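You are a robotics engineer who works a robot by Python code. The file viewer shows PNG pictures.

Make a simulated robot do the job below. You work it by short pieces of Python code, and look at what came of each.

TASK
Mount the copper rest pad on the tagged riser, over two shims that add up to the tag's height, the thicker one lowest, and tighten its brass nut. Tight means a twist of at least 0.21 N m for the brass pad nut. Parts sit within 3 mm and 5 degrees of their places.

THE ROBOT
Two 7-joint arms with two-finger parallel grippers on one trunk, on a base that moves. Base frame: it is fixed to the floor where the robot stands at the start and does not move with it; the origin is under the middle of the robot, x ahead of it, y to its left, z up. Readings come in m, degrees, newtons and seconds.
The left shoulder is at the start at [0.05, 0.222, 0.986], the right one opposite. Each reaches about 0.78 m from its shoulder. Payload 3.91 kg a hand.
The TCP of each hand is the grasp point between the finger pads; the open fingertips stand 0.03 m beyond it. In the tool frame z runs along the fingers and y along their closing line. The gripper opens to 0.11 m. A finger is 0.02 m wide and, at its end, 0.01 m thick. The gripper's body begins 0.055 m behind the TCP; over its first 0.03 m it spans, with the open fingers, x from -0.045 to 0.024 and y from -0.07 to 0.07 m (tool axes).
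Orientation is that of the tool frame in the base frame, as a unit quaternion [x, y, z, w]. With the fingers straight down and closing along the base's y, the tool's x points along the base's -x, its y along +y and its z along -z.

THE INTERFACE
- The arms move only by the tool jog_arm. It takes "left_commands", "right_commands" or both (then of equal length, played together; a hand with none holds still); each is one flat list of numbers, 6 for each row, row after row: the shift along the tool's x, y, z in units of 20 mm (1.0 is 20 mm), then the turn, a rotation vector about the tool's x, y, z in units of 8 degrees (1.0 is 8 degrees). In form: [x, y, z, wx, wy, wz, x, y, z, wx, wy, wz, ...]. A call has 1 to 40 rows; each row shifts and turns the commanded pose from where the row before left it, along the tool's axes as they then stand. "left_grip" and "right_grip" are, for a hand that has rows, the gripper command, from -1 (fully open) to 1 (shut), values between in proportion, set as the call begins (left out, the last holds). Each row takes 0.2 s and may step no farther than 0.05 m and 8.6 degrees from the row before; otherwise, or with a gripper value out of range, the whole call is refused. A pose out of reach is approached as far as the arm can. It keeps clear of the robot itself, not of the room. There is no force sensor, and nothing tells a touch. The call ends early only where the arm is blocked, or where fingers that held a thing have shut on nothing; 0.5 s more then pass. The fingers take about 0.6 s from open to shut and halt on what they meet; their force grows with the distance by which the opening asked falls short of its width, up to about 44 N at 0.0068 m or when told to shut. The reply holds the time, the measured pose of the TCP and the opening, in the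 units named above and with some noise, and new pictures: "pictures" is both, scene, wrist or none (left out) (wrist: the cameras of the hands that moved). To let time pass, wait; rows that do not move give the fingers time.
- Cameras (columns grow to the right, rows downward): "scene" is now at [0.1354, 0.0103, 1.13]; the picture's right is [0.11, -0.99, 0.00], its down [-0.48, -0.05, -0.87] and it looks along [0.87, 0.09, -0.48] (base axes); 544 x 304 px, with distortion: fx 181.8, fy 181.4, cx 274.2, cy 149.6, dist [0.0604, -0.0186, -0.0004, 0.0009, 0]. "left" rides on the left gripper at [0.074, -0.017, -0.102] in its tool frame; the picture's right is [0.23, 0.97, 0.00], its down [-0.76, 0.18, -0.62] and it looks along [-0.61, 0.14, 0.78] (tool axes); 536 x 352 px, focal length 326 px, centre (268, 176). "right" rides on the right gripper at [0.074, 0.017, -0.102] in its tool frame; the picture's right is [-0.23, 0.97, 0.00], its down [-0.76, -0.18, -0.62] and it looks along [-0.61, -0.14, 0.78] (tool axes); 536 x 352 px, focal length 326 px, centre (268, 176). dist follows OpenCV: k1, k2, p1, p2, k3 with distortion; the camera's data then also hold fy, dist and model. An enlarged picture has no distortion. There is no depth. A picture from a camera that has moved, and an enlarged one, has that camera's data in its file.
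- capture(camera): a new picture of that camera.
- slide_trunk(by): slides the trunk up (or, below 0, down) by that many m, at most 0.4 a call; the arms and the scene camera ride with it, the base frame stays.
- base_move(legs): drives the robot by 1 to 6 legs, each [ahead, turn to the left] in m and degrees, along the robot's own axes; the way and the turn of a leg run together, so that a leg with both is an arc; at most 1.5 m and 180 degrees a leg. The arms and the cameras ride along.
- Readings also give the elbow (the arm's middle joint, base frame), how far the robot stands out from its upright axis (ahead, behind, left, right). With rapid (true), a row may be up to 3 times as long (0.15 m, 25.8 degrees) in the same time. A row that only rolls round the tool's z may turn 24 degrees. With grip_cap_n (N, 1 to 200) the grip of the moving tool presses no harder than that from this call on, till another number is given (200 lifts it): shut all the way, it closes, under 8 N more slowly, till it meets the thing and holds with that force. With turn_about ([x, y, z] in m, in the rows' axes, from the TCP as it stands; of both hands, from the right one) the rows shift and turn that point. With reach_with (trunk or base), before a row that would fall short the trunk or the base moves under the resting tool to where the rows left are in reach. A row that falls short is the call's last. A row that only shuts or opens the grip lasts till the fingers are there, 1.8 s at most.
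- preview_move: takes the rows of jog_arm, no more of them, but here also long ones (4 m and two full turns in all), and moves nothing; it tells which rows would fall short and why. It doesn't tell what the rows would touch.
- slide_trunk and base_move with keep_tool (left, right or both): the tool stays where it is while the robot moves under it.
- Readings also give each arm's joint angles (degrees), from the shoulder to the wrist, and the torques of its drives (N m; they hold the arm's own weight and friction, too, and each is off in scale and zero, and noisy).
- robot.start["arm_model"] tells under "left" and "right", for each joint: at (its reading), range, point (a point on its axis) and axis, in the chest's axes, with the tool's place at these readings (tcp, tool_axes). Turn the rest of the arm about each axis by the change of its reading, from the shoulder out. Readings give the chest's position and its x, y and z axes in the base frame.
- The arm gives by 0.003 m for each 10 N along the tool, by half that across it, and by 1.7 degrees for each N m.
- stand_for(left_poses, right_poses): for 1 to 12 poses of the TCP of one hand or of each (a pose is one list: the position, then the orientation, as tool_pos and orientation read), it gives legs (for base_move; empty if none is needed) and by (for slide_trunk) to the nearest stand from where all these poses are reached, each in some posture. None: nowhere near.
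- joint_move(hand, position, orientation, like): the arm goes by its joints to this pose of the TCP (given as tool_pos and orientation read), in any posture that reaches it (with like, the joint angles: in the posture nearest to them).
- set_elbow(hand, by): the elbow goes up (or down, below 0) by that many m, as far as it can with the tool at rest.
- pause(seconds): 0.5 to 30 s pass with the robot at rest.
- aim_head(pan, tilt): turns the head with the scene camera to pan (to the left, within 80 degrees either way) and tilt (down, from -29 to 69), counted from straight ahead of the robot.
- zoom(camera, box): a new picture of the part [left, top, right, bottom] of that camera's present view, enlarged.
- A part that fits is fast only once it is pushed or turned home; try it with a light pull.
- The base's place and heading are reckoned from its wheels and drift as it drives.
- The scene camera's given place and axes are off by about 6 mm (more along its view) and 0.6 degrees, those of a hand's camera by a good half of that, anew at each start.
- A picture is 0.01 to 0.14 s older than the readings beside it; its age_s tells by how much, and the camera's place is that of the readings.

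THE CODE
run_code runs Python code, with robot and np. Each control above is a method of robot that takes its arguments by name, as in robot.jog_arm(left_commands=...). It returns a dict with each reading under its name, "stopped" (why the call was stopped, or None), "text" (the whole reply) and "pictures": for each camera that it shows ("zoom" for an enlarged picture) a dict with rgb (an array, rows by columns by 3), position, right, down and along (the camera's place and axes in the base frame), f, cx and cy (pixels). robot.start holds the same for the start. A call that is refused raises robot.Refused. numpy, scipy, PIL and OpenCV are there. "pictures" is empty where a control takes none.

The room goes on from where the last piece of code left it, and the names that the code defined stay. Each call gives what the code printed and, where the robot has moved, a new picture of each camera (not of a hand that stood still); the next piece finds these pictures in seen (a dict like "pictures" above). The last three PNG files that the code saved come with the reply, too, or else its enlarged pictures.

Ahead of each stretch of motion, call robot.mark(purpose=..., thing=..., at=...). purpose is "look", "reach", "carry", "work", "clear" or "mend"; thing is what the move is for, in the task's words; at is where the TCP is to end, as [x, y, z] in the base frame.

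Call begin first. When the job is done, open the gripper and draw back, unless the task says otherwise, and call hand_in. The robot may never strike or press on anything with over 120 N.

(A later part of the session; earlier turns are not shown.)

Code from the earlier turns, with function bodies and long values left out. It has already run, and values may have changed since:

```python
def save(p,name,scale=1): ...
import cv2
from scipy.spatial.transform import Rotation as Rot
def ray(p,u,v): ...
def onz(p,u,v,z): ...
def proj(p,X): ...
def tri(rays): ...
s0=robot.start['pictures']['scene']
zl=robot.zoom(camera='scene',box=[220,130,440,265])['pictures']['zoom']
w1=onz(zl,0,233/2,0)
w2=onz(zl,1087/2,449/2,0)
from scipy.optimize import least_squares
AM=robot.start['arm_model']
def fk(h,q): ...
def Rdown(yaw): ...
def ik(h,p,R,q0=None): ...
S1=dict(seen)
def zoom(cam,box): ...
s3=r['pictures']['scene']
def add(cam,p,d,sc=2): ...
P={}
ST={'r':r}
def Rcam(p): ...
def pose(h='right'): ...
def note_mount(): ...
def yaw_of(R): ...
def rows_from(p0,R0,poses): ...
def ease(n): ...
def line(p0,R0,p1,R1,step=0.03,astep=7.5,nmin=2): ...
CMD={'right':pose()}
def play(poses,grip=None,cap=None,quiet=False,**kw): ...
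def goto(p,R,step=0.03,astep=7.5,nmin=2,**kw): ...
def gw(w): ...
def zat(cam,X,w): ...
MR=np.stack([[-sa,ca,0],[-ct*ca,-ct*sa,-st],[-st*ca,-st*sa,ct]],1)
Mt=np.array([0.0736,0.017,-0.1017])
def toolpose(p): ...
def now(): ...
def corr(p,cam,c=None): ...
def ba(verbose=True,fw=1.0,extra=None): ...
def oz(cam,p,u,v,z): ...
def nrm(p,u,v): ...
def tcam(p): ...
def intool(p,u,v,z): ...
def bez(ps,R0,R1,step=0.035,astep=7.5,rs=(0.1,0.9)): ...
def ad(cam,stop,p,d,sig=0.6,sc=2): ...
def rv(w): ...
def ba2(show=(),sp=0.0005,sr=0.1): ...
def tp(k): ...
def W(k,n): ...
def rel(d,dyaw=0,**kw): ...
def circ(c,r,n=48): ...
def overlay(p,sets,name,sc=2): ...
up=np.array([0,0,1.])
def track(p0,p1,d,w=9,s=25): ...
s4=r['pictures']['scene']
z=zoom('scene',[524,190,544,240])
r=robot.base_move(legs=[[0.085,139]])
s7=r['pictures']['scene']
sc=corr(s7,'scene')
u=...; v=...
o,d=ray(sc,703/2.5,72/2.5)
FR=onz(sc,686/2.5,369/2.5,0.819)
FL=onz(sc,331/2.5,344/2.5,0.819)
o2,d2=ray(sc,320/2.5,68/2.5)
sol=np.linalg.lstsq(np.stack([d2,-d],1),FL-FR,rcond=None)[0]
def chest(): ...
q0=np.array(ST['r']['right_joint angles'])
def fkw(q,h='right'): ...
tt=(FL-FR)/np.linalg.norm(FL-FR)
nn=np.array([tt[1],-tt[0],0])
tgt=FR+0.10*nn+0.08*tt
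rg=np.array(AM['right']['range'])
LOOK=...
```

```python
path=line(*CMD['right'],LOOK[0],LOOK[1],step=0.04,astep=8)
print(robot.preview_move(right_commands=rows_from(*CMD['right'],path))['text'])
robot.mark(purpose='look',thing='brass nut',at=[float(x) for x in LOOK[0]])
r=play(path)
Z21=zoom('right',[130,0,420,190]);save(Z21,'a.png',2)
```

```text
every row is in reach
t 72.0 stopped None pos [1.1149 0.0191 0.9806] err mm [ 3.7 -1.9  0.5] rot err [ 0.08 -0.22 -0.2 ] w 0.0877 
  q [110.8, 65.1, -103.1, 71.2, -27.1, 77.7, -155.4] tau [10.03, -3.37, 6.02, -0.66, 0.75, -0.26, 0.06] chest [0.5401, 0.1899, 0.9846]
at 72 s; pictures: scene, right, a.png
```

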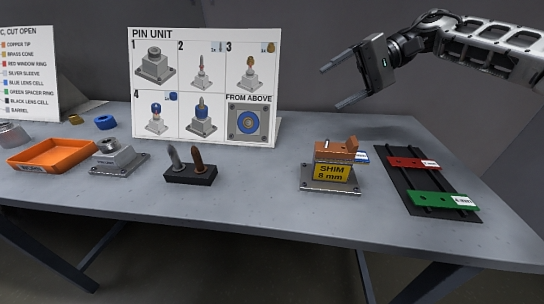

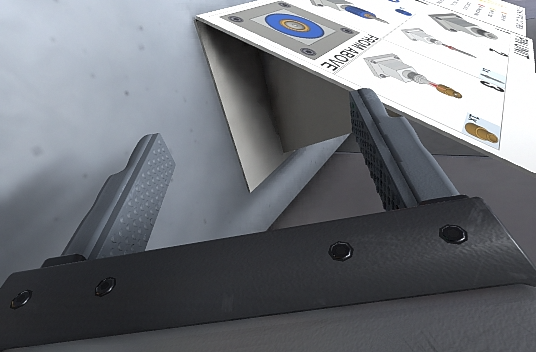

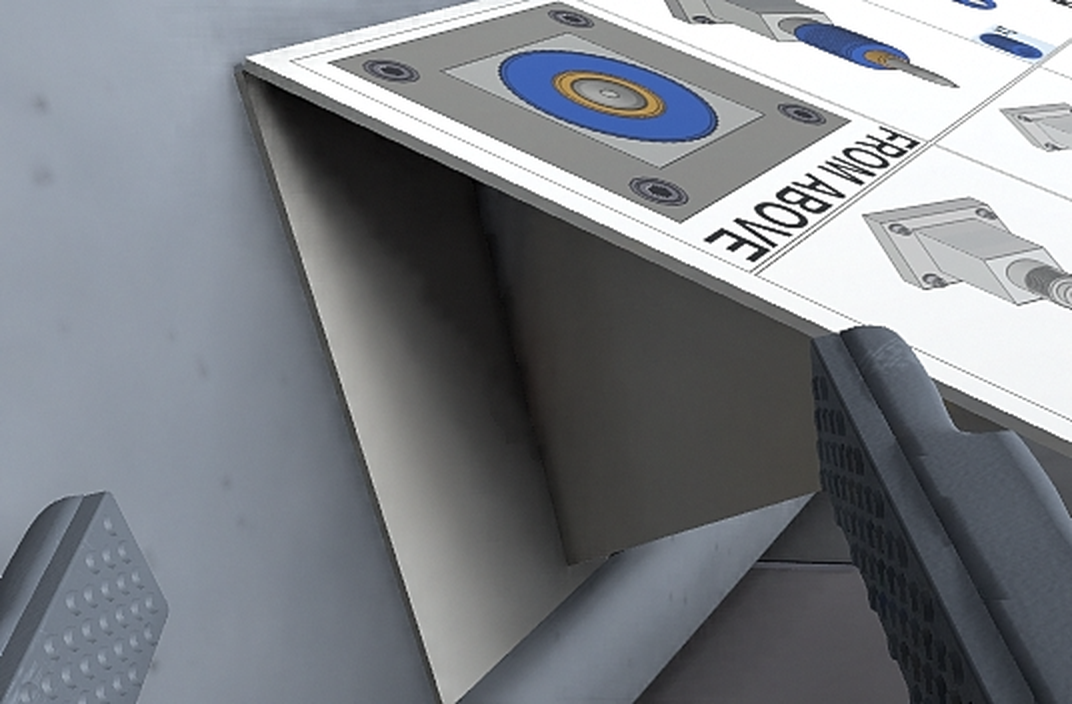

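```python
def bright(a,g=0.5): return (255*(a/255.)**g).astype(np.uint8)
a=zoom('right',[195,15,365,160]);b=zoom('scene',[0,200,230,304]);c=zoom('scene',[200,225,440,304])
im=np.vstack([bright(b['rgb']),bright(c['rgb'])]);im2=np.vstack([bright(zl['rgb']),bright(s0['rgb'])])
save(bright(a['rgb']),'a.png',1.5);save(im,'b.png',1.6);save(im2,'c.png',2)
sc=corr(s3,'scene')
for nm,(u,v) in dict(dockleg=(192,520),cab=(432,368),line=(178,540)).items(): print(nm,onz(sc,u/2.5,v/2.5,0))
sc=corr(s4,'scene')
for nm,(u,v) in dict(benchleg2=(522,545),benchleg3=(452,368)).items(): print(nm,onz(sc,u/2,v/2,0))
sc=corr(s3,'scene');X=onz(sc,192/2.5,520/2.5,0);o,d=ray(sc,88/2.5,324/2.5);hh=(o+d*np.linalg.norm((X-o)[:2])/np.linalg.norm(d[:2]))[2];print(hh)
for (u,v) in [(78,324),(313,309),(386,270)]: print(onz(sc,u/2.5,v/2.5,hh))
```

```text
dockleg [-0.3407  2.3811  0.    ]
cab [0.4407 3.7088 0.    ]
line [-0.341   2.2629  0.    ]
benchleg2 [1.0705 1.0772 0.    ]
benchleg3 [1.3088 2.3591 0.    ]
0.7495681981575577
[-0.3766  2.3932  0.7496]
[0.2135 2.2851 0.7496]
[0.3768 3.137  0.7496]
at 72 s; pictures: a.png, b.png, c.png
```

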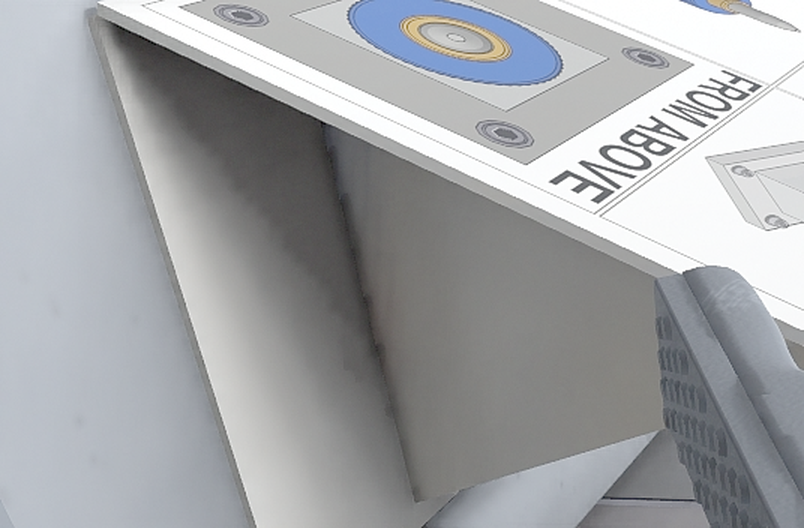

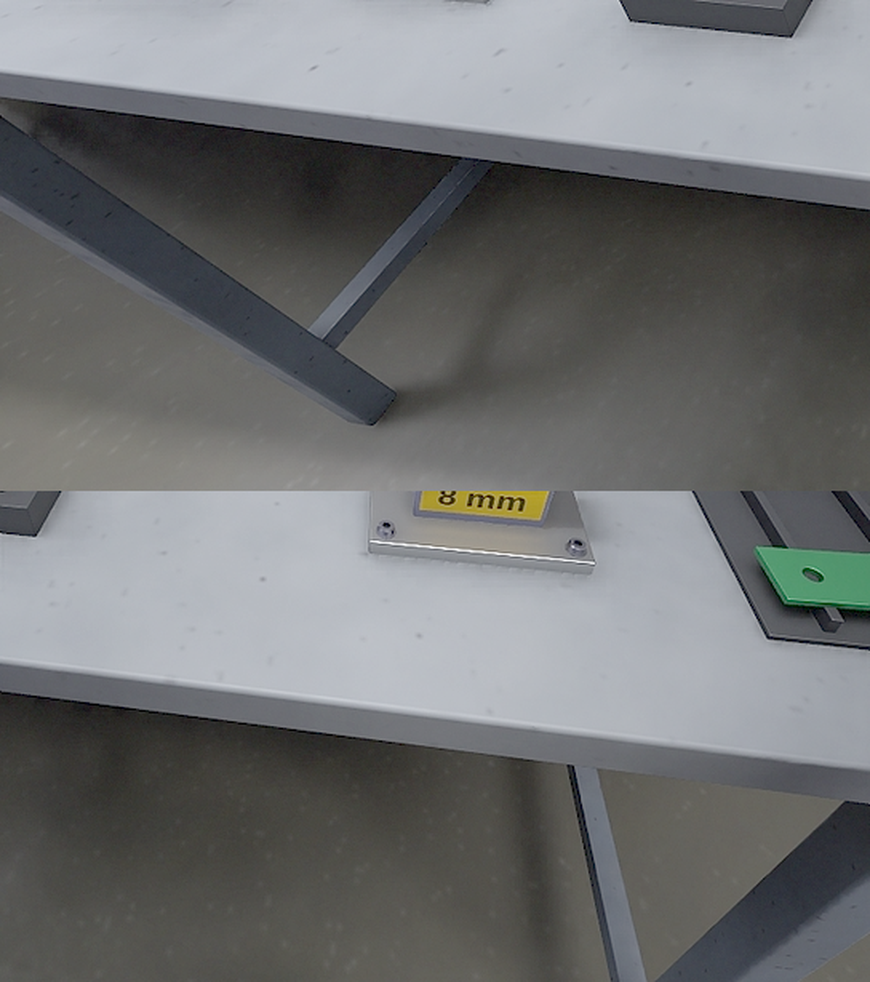

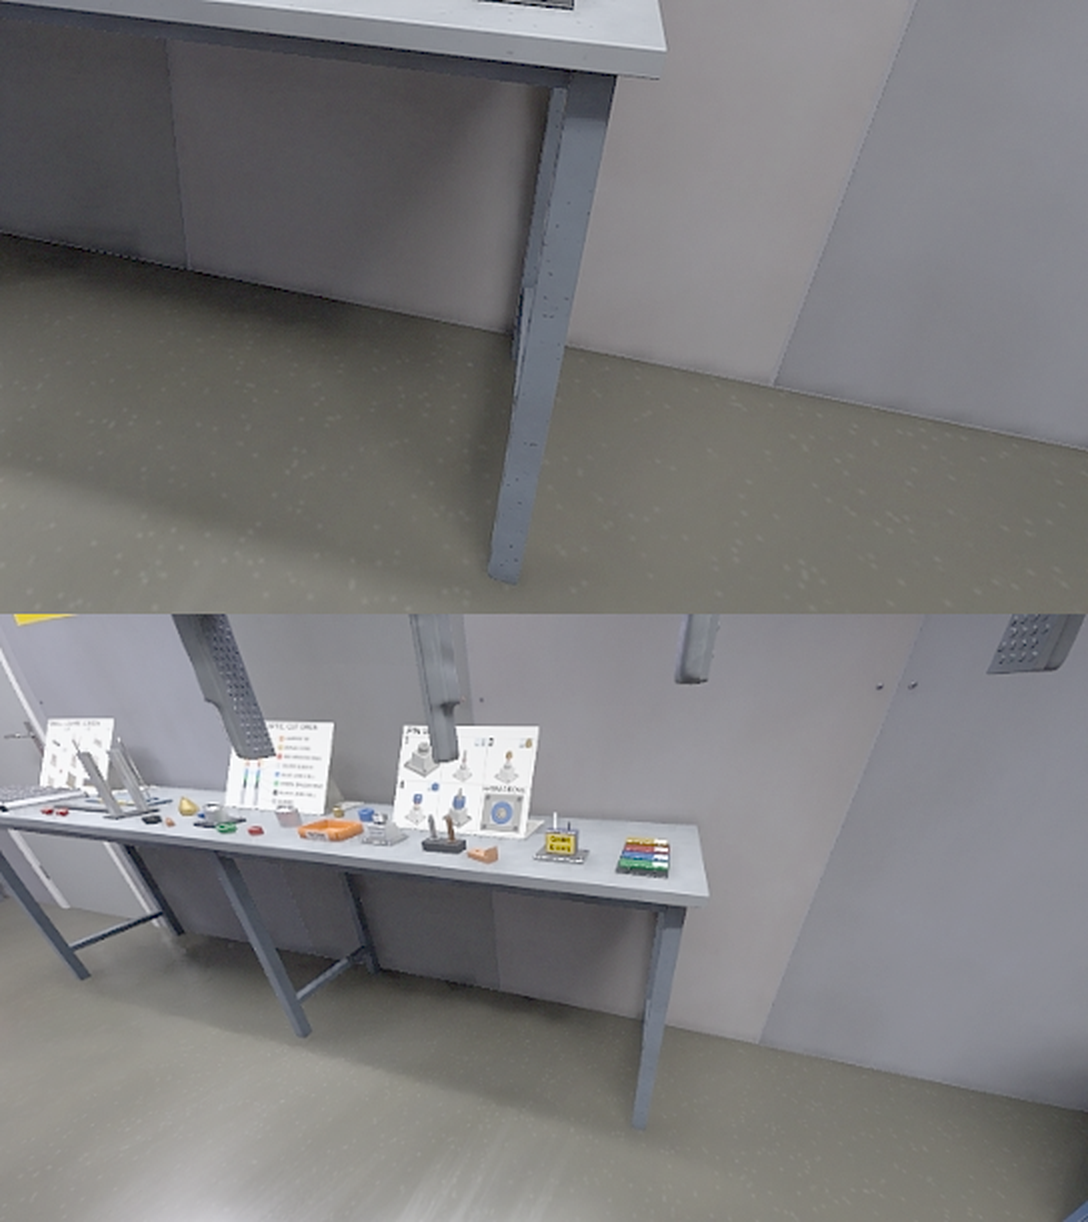

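```python
tg=np.array([0.96,0.02,1.04])
robot.mark(purpose='look',thing='brass nut',at=[0.82,0.5,1.29])
r=goto(tg,Rdown(5),step=0.04,astep=8)
r=robot.slide_trunk(by=0.24);print(r['stopped'])
r=robot.aim_head(pan=0,tilt=15)
r=robot.base_move(legs=[[-0.06,70]]);ST['r']=r
print(r['text'])
s8=r['pictures']['scene'];save(s8,'a.png',2.5)
```

```text
t 75.2 stopped None pos [0.9626 0.0178 1.0412] err mm [ 2.6 -2.2  1.2] rot err [0.   0.   0.04] w 0.0877 
  q [142.2, 56.3, -108.5, 101.6, -56.9, 109.4, -123.6] tau [7.47, -4.56, 4.68, -2.92, -0.1, -0.02, -0.04] chest [0.5402, 0.1898, 0.9855]
None
t: 83.6
left_tool_pos: [0.2167, 0.5065, 1.3297]
left_orientation: [-0.681, 0.732, 0.0, 0.001]
left_width: 0.1099
left_joint angles: [157.0, 57.0, -118.6, 96.6, -52.1, 115.4, -140.7]
left_joint torques: [6.12, -5.21, 5.72, -1.98, 0.03, 0.07, -0.13]
left_elbow: [0.0519, 0.3077, 1.3819]
right_tool_pos: [0.8064, 0.4879, 1.2809]
right_orientation: [-0.613, 0.79, 0.0, 0.0]
right_width: 0.0877
right_joint angles: [142.4, 56.2, -108.8, 101.6, -56.7, 109.2, -123.6]
right_joint torques: [7.85, -4.19, 4.71, -2.85, -0.05, 0.02, 0.01]
right_elbow: [0.9759, 0.279, 1.3629]
trunk travel left (down, up): [-0.468, 0.015]
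robot x, y, heading: [0.5105, 0.1485, 85.9]
stands out: [0.411, 0.293, 0.533, 0.528]
chest position: [0.505, 0.1465, 1.2246]
chest axes: [[0.0755, 0.9971, 0.0001], [-0.9971, 0.0755, -0.0001], [-0.0002, -0.0001, 1.0]]
head pan, tilt: [-0.1, 14.9]
at 84 s; pictures: scene, right, left, a.png
```

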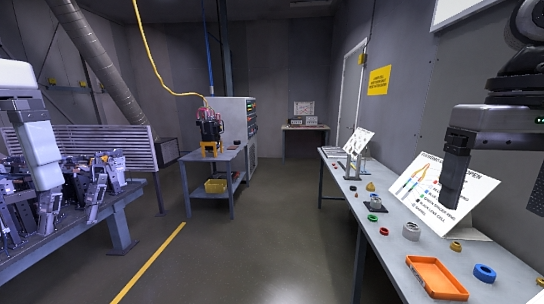

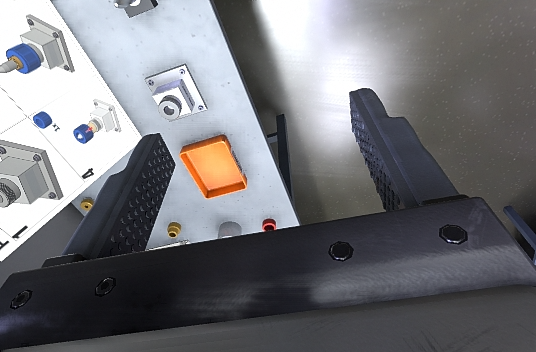

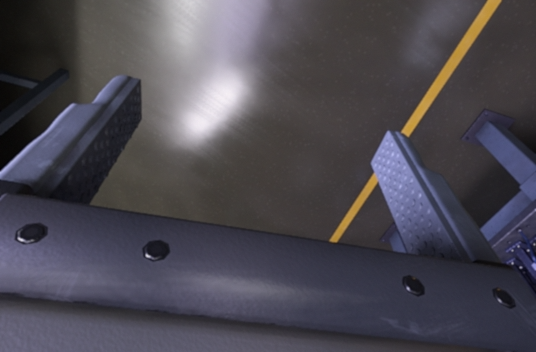

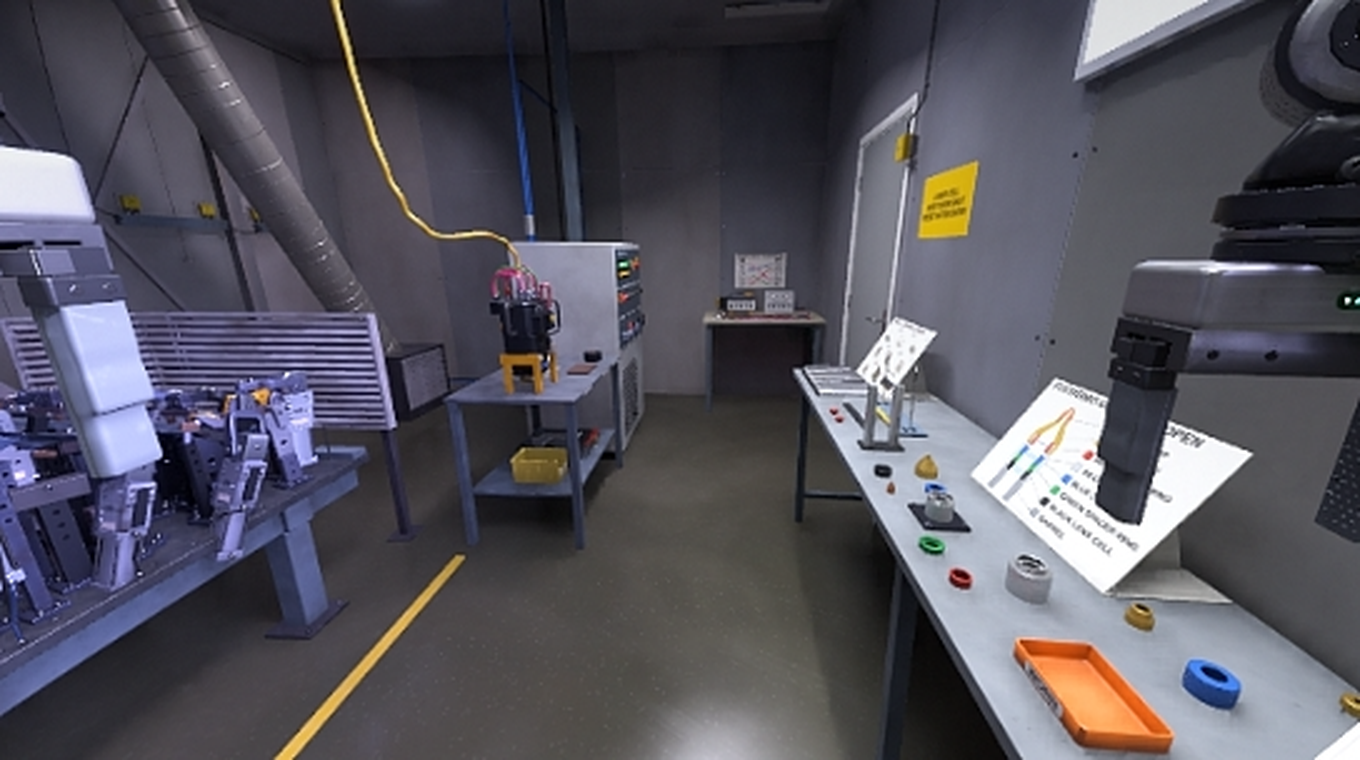

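```python
Z22=[zoom('right',[55,180,125,226]),zoom('scene',[515,255,544,304]),zoom('right',[0,90,250,260])]
for p,n in zip(Z22,'abc'): save(p,n+'.png',2)
print(onz(corr(seen['right'],'right'),88,205,0.83),onz(corr(s8,'scene'),541,281,0.83))
```

```text
[1.3734 0.6898 0.83  ] [1.3757 0.6959 0.83  ]
at 84 s; pictures: a.png, b.png, c.png
```

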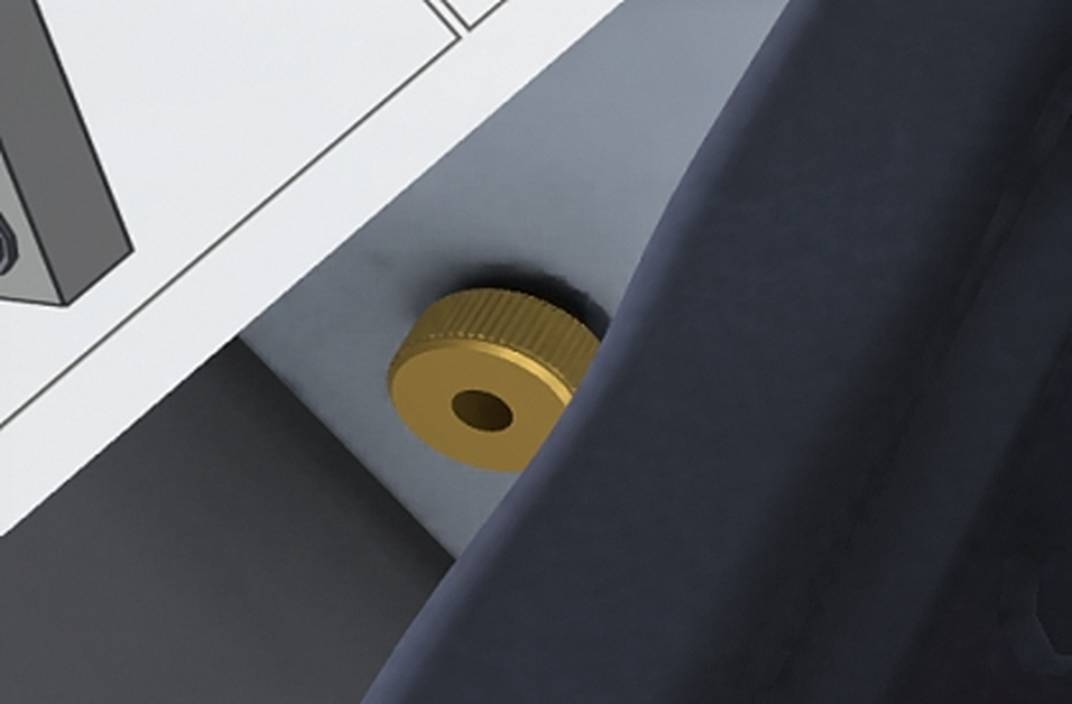

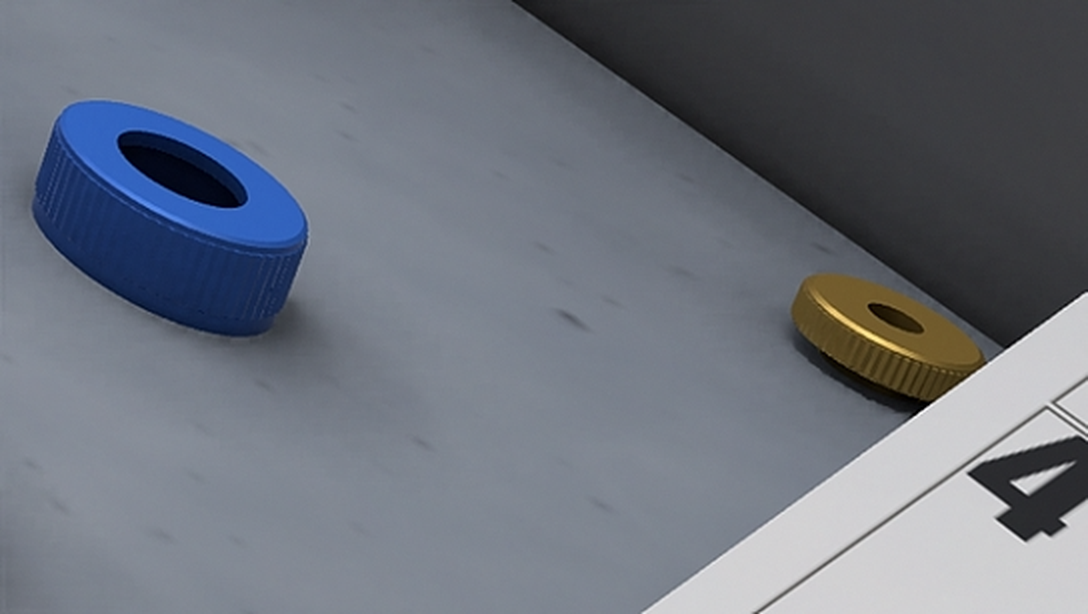

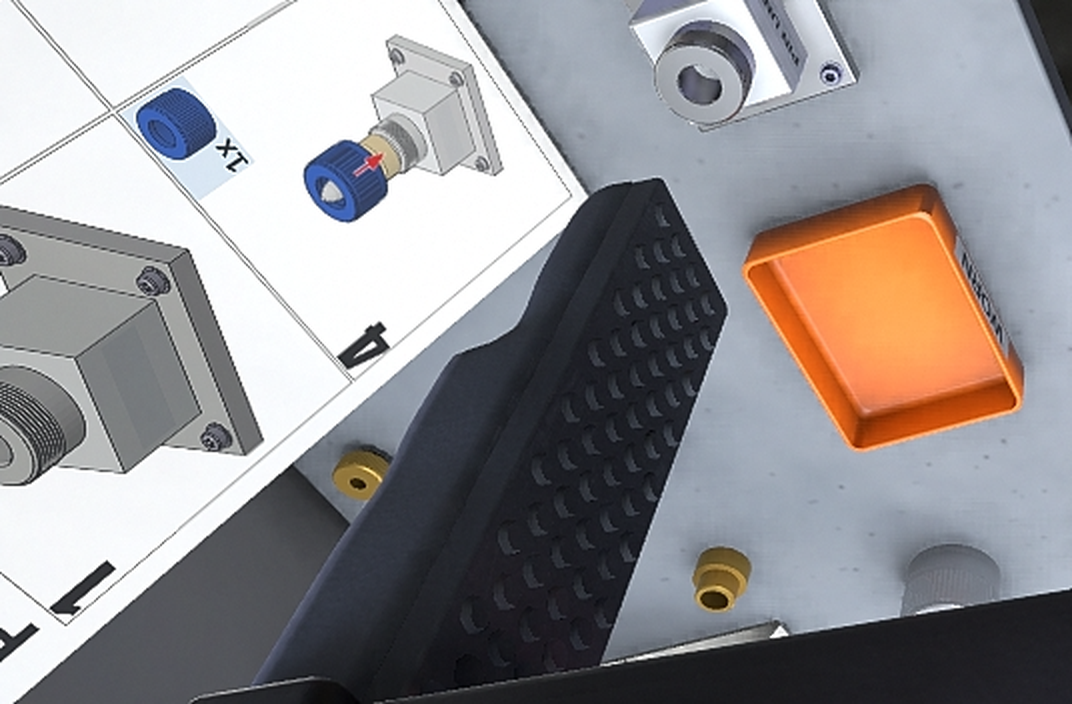

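```python
N0,e=tri([ray(corr(Z22[0],'right'),482/2,411/2),ray(corr(Z22[1],'scene'),896/2,317/2)]);print(N0,e)
rc=corr(Z22[0],'right')
N=onz(rc,482/2,411/2,0.840);print(N,'R',np.linalg.norm(onz(rc,388/2,382/2,0.839)-N),'hole',np.linalg.norm(onz(rc,452/2,405/2,0.84)-N))
b1=onz(rc,242/2,336/2,0.819);b2=onz(rc,455/2,556/2,0.819)
nn=np.array([np.cos(np.radians(-10.6)),np.sin(np.radians(-10.6)),0]);tt=np.array([-nn[1],nn[0],0])
def nt(X): return np.array([X[:2]@nn[:2],X[:2]@tt[:2]])
cFL=onz(corr(Z22[2],'right'),590/2,193/2,0.821)
sc=corr(s8,'scene')
print('nut',nt(N),'back',nt(b1),nt(b2),'cardFL',cFL,nt(cFL),'edge',nt(onz(sc,1012/2.5,755/2.5,0.819)),nt(onz(sc,900/2.5,555/2.5,0.819)),'cap',nt(onz(sc,1212/2.5,672/2.5,0.85)),'optic card',nt(onz(sc,1105/2.5,596/2.5,0.819)),'base',nt(np.array([0.5105,0.1485])),'stud',nt(P['stud']),'wall',nt(w1),nt(w2))
def legs_end(x,y,h,legs,k=1.02):
    for L,a in legs:
        a=a*k;c=L if abs(a)<1e-6 else 2*L/np.radians(a)*np.sin(np.radians(a)/2)
        x+=c*np.cos(np.radians(h+a/2));y+=c*np.sin(np.radians(h+a/2));h+=a
    return x,y,h
for legs in ([[0.72,-22]],[[0.76,-21]],[[0.55,-8],[0.26,-28]]):
    x,y,h=legs_end(0.5105,0.1485,85.9,legs);Rb=Rot.from_euler('z',h,degrees=True).as_matrix()
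    for cz in (1.08,1.15):
        c=np.array([x,y,cz])
        for z in (0.86,0.98):
            q,e=ik('right',Rb.T@(np.array([N[0],N[1],z])-c),Rb.T@Rdown(-10.6),q0=ST['r']['right_joint angles']);pts=fk('right',q)[2]
            print(legs,cz,z,nt(c).round(3),round(h),q.round(0),round(e,3),'sh',nt(c+Rb@pts[1]).round(2),'el',nt(c+Rb@pts[3]).round(2),round(cz+pts[3][2],2))
```

```text
[1.366  0.6865 0.8433] [np.float64(0.0006560832091505446), np.float64(0.0006560832091507629)]
[1.37   0.6876 0.84  ] R 0.013661005356041584 hole 0.004223918855044225
nut [1.2202 0.9278] back [1.2664 0.9179] [1.265  0.9681] cardFL [1.1441 0.6087 0.821 ] [1.0126 0.8088] edge [0.7734 0.8363] [0.7684 1.1932] cap [1.0672 0.9522] optic card [1.0669 1.1256] base [0.4745 0.2399] stud [0.9298 0.262 ] wall [1.3038 1.0497] [ 1.3315 -0.8913]
[[0.72, -22]] 1.08 0.86 [0.533 0.953] 63 [  54.  117.  -82.   84.  -71.   68. -141.] 0.0 sh [0.76 0.94] el [1.   0.77] 1.15
[[0.72, -22]] 1.08 0.98 [0.533 0.953] 63 [  49.  123.  -62.   82.  -68.   85. -143.] 0.0 sh [0.76 0.94] el [0.98 0.77] 1.19
[[0.72, -22]] 1.15 0.86 [0.533 0.953] 63 [  49.  111.  -90.   81.  -67.   55. -143.] 0.0 sh [0.76 0.94] el [1.02 0.8 ] 1.21
[[0.72, -22]] 1.15 0.98 [0.533 0.953] 63 [  53.  120.  -74.   85.  -70.   76. -141.] 0.0 sh [0.76 0.94] el [0.99 0.77] 1.23
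[[0.76, -21]] 1.08 0.86 [0.53  0.993] 64 [  61.  122.  -89.   82.  -71.   69. -148.] 0.0 sh [0.76 0.98] el [0.98 0.8 ] 1.15
[[0.76, -21]] 1.08 0.98 [0.53  0.993] 64 [  56.  127.  -68.   80.  -69.   87. -149.] 0.0 sh [0.76 0.98] el [0.96 0.79] 1.18
[[0.76, -21]] 1.15 0.86 [0.53  0.993] 64 [  60.  115. -100.   79.  -67.   57. -149.] 0.0 sh [0.76 0.98] el [1.   0.82] 1.2
[[0.76, -21]] 1.15 0.98 [0.53  0.993] 64 [  60.  124.  -81.   83.  -71.   77. -148.] 0.0 sh [0.76 0.98] el [0.97 0.79] 1.23
[[0.55, -8], [0.26, -28]] 1.08 0.86 [0.522 1.036] 49 [  36.  105.  -60.   77.  -72.   72. -148.] 0.0 sh [0.74 0.97] el [0.98 0.8 ] 1.13
[[0.55, -8], [0.26, -28]] 1.08 0.98 [0.522 1.036] 49 [  26.  114.  -39.   74.  -67.   86. -150.] 0.0 sh [0.74 0.97] el [0.96 0.8 ] 1.18
[[0.55, -8], [0.26, -28]] 1.15 0.86 [0.522 1.036] 49 [  34.   99.  -67.   74.  -72.   62. -149.] 0.0 sh [0.74 0.97] el [0.99 0.81] 1.18
[[0.55, -8], [0.26, -28]] 1.15 0.98 [0.522 1.036] 49 [  33.  109.  -51.   77.  -70.   78. -148.] 0.0 sh [0.74 0.97] el [0.97 0.79] 1.22
at 84 s; pictures: none, as the robot has not moved
```

```python
zc=corr(zl,'scene');print('wall',nt(onz(zc,0,233/2,0)),nt(onz(zc,1087/2,449/2,0)))
robot.mark(purpose='reach',thing='brass nut',at=[1.37,0.688,0.858])
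r=robot.base_move(legs=[[0.75,-18]]);ST['r']=r
print(r['text'])
CMD['right']=now();CMD['left']=pose('left')
print(nt(np.array(r['chest position'])),nt(CMD['right'][0]))
tg=N-0.035*nn;tg[2]=0.97
p0,R0=CMD['right']
path=bez([p0,tg-0.10*nn+0.02*tt+0.22*up,tg],R0,Rdown(-10.6),step=0.045,astep=8,rs=(0,0.85))
print(np.array([np.r_[nt(p),p[2],yaw_of(R)] for p,R in path]))
print(robot.preview_move(right_commands=rows_from(p0,R0,path))['text'])
```

```text
wall [1.3004 1.067 ] [ 1.3146 -0.8595]
t: 87.5
left_tool_pos: [0.508, 1.2947, 1.3292]
left_orientation: [-0.558, 0.83, -0.001, 0.0]
left_width: 0.1099
left_joint angles: [157.0, 57.0, -118.6, 96.6, -52.1, 115.5, -140.7]
left_joint torques: [6.52, -4.97, 5.86, -1.94, 0.07, 0.1, -0.13]
left_elbow: [0.2936, 1.1569, 1.3835]
right_tool_pos: [1.0637, 1.0988, 1.2802]
right_orientation: [-0.482, 0.876, -0.001, -0.001]
right_width: 0.0877
right_joint angles: [142.4, 56.2, -108.8, 101.6, -56.7, 109.3, -123.6]
right_joint torques: [8.05, -4.69, 4.92, -2.68, -0.03, 0.07, 0.01]
right_elbow: [1.1601, 0.8447, 1.3626]
trunk travel left (down, up): [-0.468, 0.015]
robot x, y, heading: [0.6713, 0.8674, 67.5]
stands out: [0.413, 0.293, 0.533, 0.528]
chest position: [0.6706, 0.8655, 1.2258]
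chest axes: [[0.3788, 0.9255, -0.001], [-0.9255, 0.3788, 0.0], [0.0004, 0.0009, 1.0]]
head pan, tilt: [-0.1, 15.0]
[0.4999 0.9741] [0.8452 1.2747]
[[  0.854    1.2627   1.2753  55.7193]
 [  0.8666   1.2458   1.2704  52.8294]
 [  0.8825   1.2246   1.2637  49.1866]
 [  0.9013   1.2      1.2552  44.8986]
 [  0.9226   1.1726   1.2448  40.0729]
 [  0.9458   1.1435   1.2322  34.817 ]
 [  0.9706   1.1133   1.2174  29.2384]
 [  0.9965   1.0829   1.2002  23.4448]
 [  1.0228   1.0534   1.1804  17.5436]
 [  1.0491   1.0257   1.1582  11.6425]
 [  1.0746   1.0006   1.1336   5.8488]
 [  1.0986   0.9789   1.1072   0.2703]
 [  1.1206   0.9613   1.0797  -4.9856]
 [  1.1399   0.9479   1.0522  -9.8113]
 [  1.1561   0.9386   1.0261 -10.6   ]
 [  1.1691   0.9327   1.0028 -10.6   ]
 [  1.1787   0.9294   0.9837 -10.6   ]
 [  1.1852   0.9278   0.97   -10.6   ]]
right hand would fall short: row 5, 6, 7, 8, 9, 10, 11, 12, 13 (row 5: joint 1, 6 at its end (1 is at the shoulder); short by 0.02 m and 2.0 degrees; another posture of the arm reaches the last pose; with reach_with the robot looks for a place from which the rows are in reach)
at 87 s; pictures: scene, right, left
```

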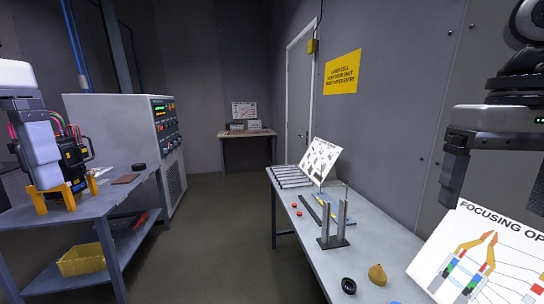

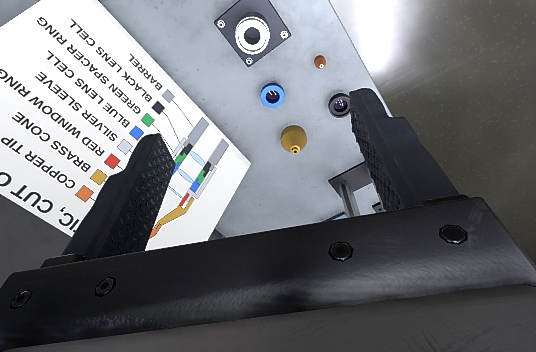

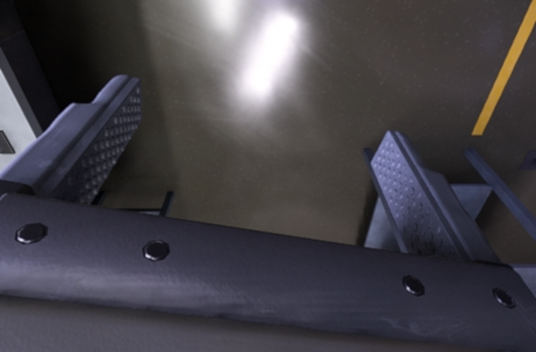

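```python
def X(n,t,z): return n*nn+t*tt+z*up
cands={}
for nm,mid in dict(a=X(1.02,1.10,1.12),b=X(1.0,1.10,1.03),c=X(1.08,1.12,1.10),d=X(0.95,1.05,1.0),e=X(0.98,1.2,1.0)).items():
    path=bez([p0,mid,tg],R0,Rdown(-10.6),step=0.045,astep=8,rs=(0,0.85));cands[nm]=path
    pv=robot.preview_move(right_commands=rows_from(p0,R0,path));print(nm,pv['text'])
print(pv.keys())
rc=corr(seen['right'],'right');print('optic card FL',nt(onz(rc,251,164,0.821)))
```

```text
a right hand would fall short: row 6, 7, 8, 9, 10, 11, 12, 13, 14, 15, 16 (row 6: joint 1, 6 at its end (1 is at the shoulder); short by 0.014 m and 2.0 degrees; another posture of the arm reaches the last pose; with reach_with the robot looks for a place from which the rows are in reach)
b every row is in reach
c right hand would fall short: row 7, 8, 9, 10, 11, 12, 13, 14, 15, 16, 17 (row 7: joint 1, 6 at its end (1 is at the shoulder); short by 0.038 m and 5.0 degrees; another posture of the arm reaches the last pose; with reach_with the robot looks for a place from which the rows are in reach)
d every row is in reach
e every row is in reach
dict_keys(['stopped', 'text', 'every row is in reach', 'pictures'])
optic card FL [1.0565 1.5298]
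at 87 s; pictures: scene
```

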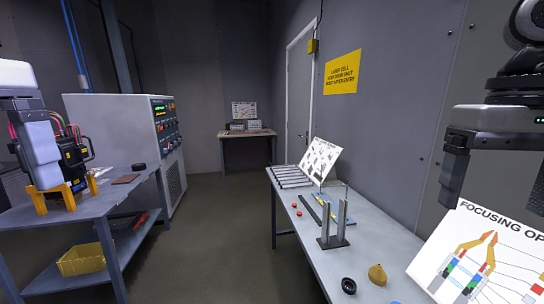

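```python
r=play(cands['b'],grip=gw(0.05),cap=200)
T23=now();print(nt(T23[0]),T23[0],'elbow',nt(np.array(r['right_elbow'])),r['right_elbow'])
Z23=[zat('right',N,90)];save(Z23[0],'a.png',2)
save(robot.capture(camera='right')['pictures']['right'],'b.png',2)
```

```text
t 91.5 stopped None pos [1.3348 0.6928 0.9725] err mm [-0.8 -1.2  2.5] rot err [ 0.1  -0.12  0.05] w 0.0498 
  q [103.1, 126.8, -103.7, 83.3, -97.3, 85.8, -144.0] tau [-3.18, -2.58, 6.16, 0.63, -0.14, -0.02, 0.04] chest [0.6703, 0.8653, 1.2259]
[1.1846 0.9259] [1.3347 0.6921 0.9703] elbow [0.9391 0.7771] [1.066, 0.5911, 1.1836]
at 92 s; pictures: scene, right, a.png, b.png
```

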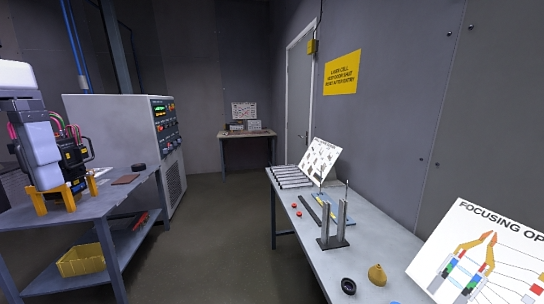

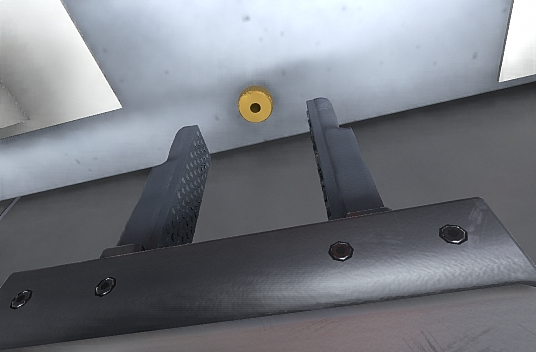

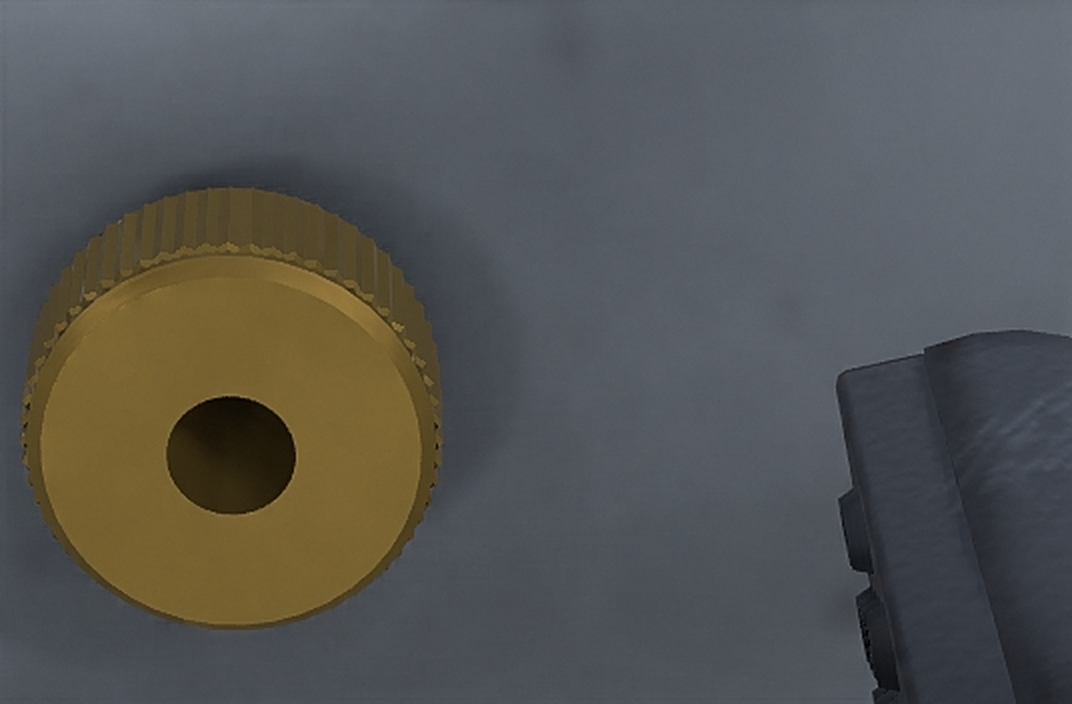

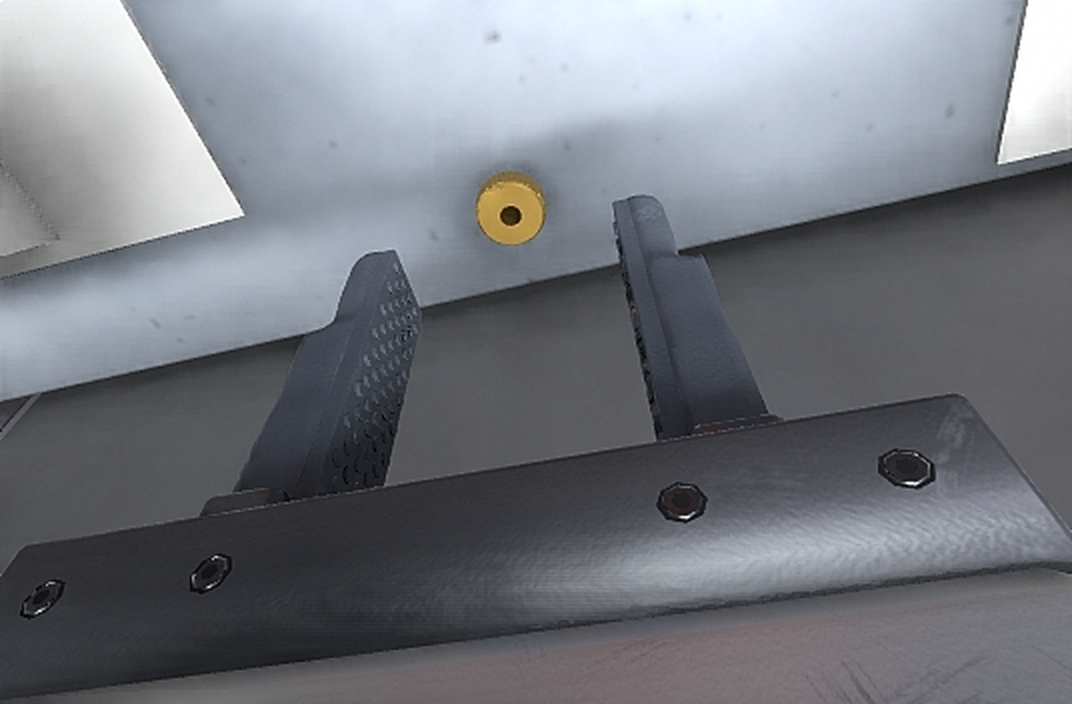

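```python
rc=corr(seen['right'],'right')
print('card BL',nt(onz(rc,244/2,215/2,0.822)),'optic BR',nt(onz(rc,999/2,163/2,0.822)),'back',nt(onz(rc,40/2,394/2,0.819)),nt(onz(rc,1000/2,177/2,0.819)))
zc=corr(Z23[0],'right')
for z in (0.835,0.838,0.841):
    c=onz(zc,231/2,455.5/2,z);print(z,c,nt(c),'dia',np.linalg.norm(onz(zc,21/2,445/2,z-0.002)-onz(zc,443/2,445/2,z-0.002)),'hole',np.linalg.norm(onz(zc,166/2,455/2,z)-onz(zc,296/2,455/2,z)))
a=onz(zc,231/2,246/2,0.837);o,d=ray(zc,231/2,187/2);print('knurl bottom',o+d*np.linalg.norm((a-o)[:2])/np.linalg.norm(d[:2]))
```

```text
card BL [1.2032 0.8023] optic BR [1.2527 1.1084] back [1.2724 0.647 ] [1.261 1.112]
0.835 [1.3705 0.6726 0.835 ] [1.2234 0.9132] dia 0.028562909299689906 hole 0.008741047266063206
0.838 [1.3692 0.6733 0.838 ] [1.2219 0.9137] dia 0.028206636098562096 hole 0.008631103485258982
0.841 [1.3678 0.674  0.841 ] [1.2205 0.9141] dia 0.027850362897434377 hole 0.008521159704454759
knurl bottom [1.3562 0.6792 0.8276]
at 92 s; pictures: none, as the robot has not moved
```

```python
tg=np.array([1.3692,0.6733,0.877]);p0,R0=CMD['right']
path=bez([p0,tg+0.05*up,tg],R0,R0,step=0.03)
pv=robot.preview_move(right_commands=rows_from(p0,R0,path+[(tg-0.025*up,R0)]));print(pv['text'])
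assert 'every row' in pv['text']
r=play(path)
T24=now();print(T24[0],'elbow',nt(np.array(r['right_elbow'])),r['right_elbow'])
Z24=[zoom('right',[195,75,335,167])];save(Z24[0],'a.png',2)
```

```text
every row is in reach
t 92.9 stopped None pos [1.3683 0.6737 0.8782] err mm [-0.9  0.4  1.2] rot err [ 0.1  -0.12  0.05] w 0.0498 
  q [115.9, 119.5, -126.9, 62.1, -94.7, 71.8, -154.3] tau [-2.5, -6.08, 5.25, 0.35, -0.11, 0.02, 0.06] chest [0.6704, 0.8653, 1.2263]
[1.368  0.6737 0.8768] elbow [0.9667 0.8106] [1.0993, 0.6189, 1.1565]
at 93 s; pictures: scene, right, a.png
```

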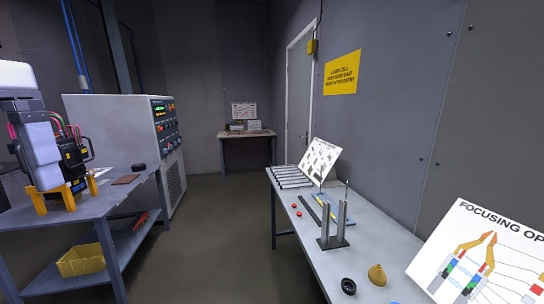

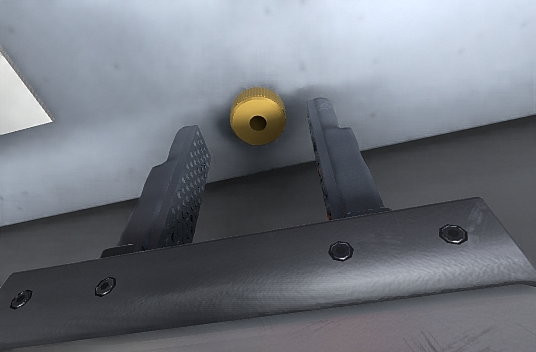

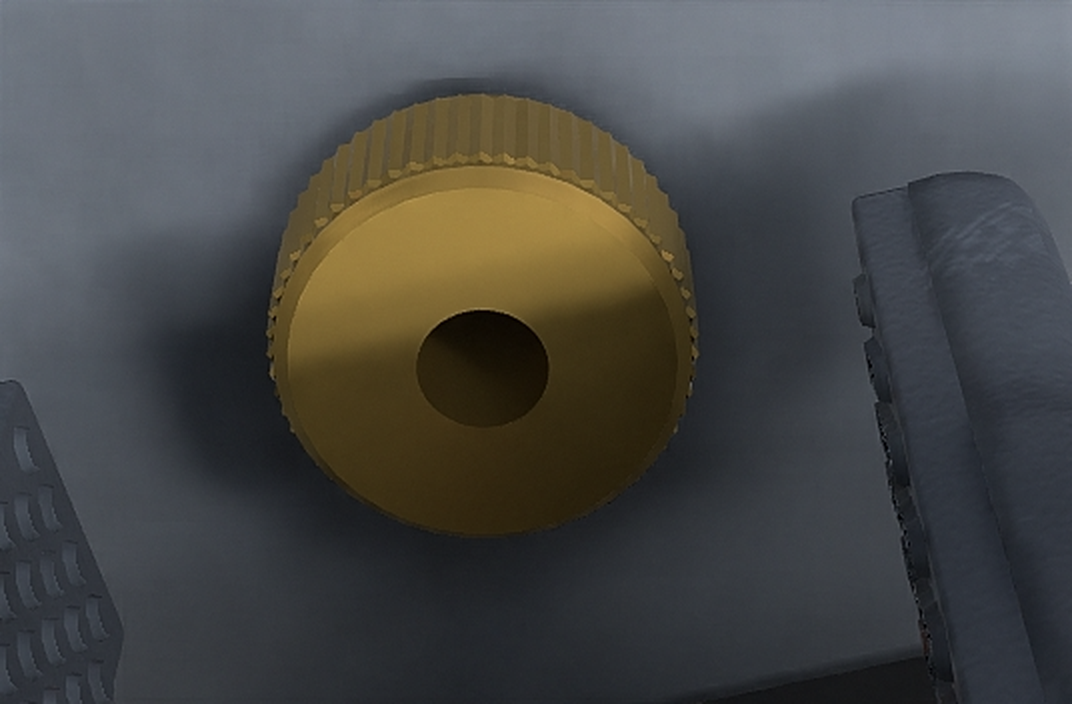

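```python
def nutmask(p):
    a=p['rgb'].astype(np.float32);return (a[...,0]-a[...,2])/(a.sum(2)+20)
def outline(p,thr=0.08):
    m=cv2.resize(cv2.GaussianBlur(nutmask(p),(0,0),0.6),None,fx=4,fy=4,interpolation=cv2.INTER_LINEAR)>thr
    cs,_=cv2.findContours(m.astype(np.uint8),cv2.RETR_EXTERNAL,cv2.CHAIN_APPROX_NONE);c=max(cs,key=cv2.contourArea)[:,0];return (c+0.5)/4
zc1=corr(Z23[0],'right');zc2=corr(Z24[0],'right')
for z in (0.833,0.835,0.837,0.839,0.841):
    out=[]
    for zc,p,uv in ((zc1,Z23[0],(231,455.5)),(zc2,Z24[0],(483,368))):
        c=onz(zc,uv[0]/2,uv[1]/2,z);pts=np.array([onz(zc,u,v,z-0.0015) for u,v in outline(p)[::2]]);v=c-zc['position'];s=np.array([-v[1],v[0],0]);s/=np.linalg.norm(s)
        w=pts@s;out+=[c,round((w.max()-w.min())*1e3,2)]
    print(z,*out)
print(tri([ray(zc1,231/2,455.5/2),ray(zc2,483/2,368/2)]))
rc2=corr(seen['right'],'right');print('card base corner',tri([ray(rc,244/2,215/2),ray(rc2,52.5,121.5)]))
a=onz(zc2,487/2,157/2,0.836);o,d=ray(zc2,487/2,94/2);print('knurl bottom',o+d*np.linalg.norm((a-o)[:2])/np.linalg.norm(d[:2]))
```

```text
0.833 [1.3714 0.6721 0.833 ] 28.71 [1.3716 0.673  0.833 ] 28.96
0.835 [1.3705 0.6726 0.835 ] 28.47 [1.3706 0.6735 0.835 ] 28.57
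0.837 [1.3696 0.6731 0.837 ] 28.24 [1.3696 0.674  0.837 ] 28.18
0.839 [1.3687 0.6735 0.839 ] 28.0 [1.3686 0.6745 0.839 ] 27.79
0.841 [1.3678 0.674  0.841 ] 27.76 [1.3676 0.675  0.841 ] 27.4
(array([1.371 , 0.6728, 0.8341]), [np.float64(0.0004565720017900364), np.float64(0.0004565720017900395)])
card base corner (array([1.3319, 0.5633, 0.8158]), [np.float64(9.323630742512053e-05), np.float64(9.323630742501482e-05)])
knurl bottom [1.3568 0.6801 0.8265]
at 93 s; pictures: none, as the robot has not moved
```

```python
r=rel([0.0013,0.0003,-0.0248],step=0.012)
T25=now();print(T25[0],'elbow',nt(np.array(r['right_elbow'])))
def holec(p,guess=None):
    # centre of the dark bore on the nut's top face
    a=p['rgb'].astype(np.float32);g=np.log(cv2.GaussianBlur(a[...,0],(0,0),0.7)+3)
    c=outline(p);w=np.ptp(c[:,0])
    c0=np.array([(c[:,0].max()+c[:,0].min())/2,c[:,1].max()-0.37*w]) if guess is None else np.array(guess,float)
    for it in range(3):
        pts=[]
        for th in np.linspace(0,2*np.pi,60,endpoint=False):
            rr=np.arange(0.07*w,0.24*w,0.25);xs=(c0[0]+rr*np.cos(th)-.5).astype(np.float32);ys=(c0[1]+0.85*rr*np.sin(th)-.5).astype(np.float32)
            v=cv2.remap(g,xs[None],ys[None],cv2.INTER_LINEAR)[0];dv=v[4:]-v[:-4];i=dv.argmax()+2;pts.append((xs[i]+.5,ys[i]+.5))
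        el=cv2.fitEllipse(np.array(pts,np.float32));c0=np.array(el[0])
    return c0,el[1]
def nut_in_tool(p,D=0.0282):
    tc=tcam(p);c,ax=holec(p);z=0.016;ol=outline(p)[::3]
    for it in range(3):
        X=onz(tc,c[0],c[1],z);pts=np.array([onz(tc,u,v,z+0.0015) for u,v in ol]);v=X-tc['position'];s=np.array([-v[1],v[0],0]);s/=np.linalg.norm(s)
        w=np.ptp(pts@s);z=tc['position'][2]+(z-tc['position'][2])*D/w
    return onz(tc,c[0],c[1],z),c*2,ax
Z25=zoom('right',[195,105,335,197]);print(nut_in_tool(Z25));save(Z25,'a.png',2)
c,_=holec(Z25);print(onz(tcam(Z25),c[0],c[1],T25[0][2]-0.837))
```

```text
t 93.9 stopped None pos [1.3697 0.6735 0.8538] err mm [-0.8 -0.1  1.6] rot err [-0.01 -0.11  0.05] w 0.0498 
  q [120.2, 118.3, -134.0, 58.3, -93.3, 68.4, -155.7] tau [-2.14, -7.27, 4.9, 0.27, -0.08, 0.06, 0.06] chest [0.6704, 0.8653, 1.2263]
[1.3683 0.6731 0.8536] elbow [0.9693 0.8245]
(array([-0.0003,  0.0008,  0.0159]), array([474.4937, 328.6392]), (62.893917083740234, 75.3106918334961))
[-0.0008  0.0006  0.0166]
at 94 s; pictures: scene, right, a.png
```

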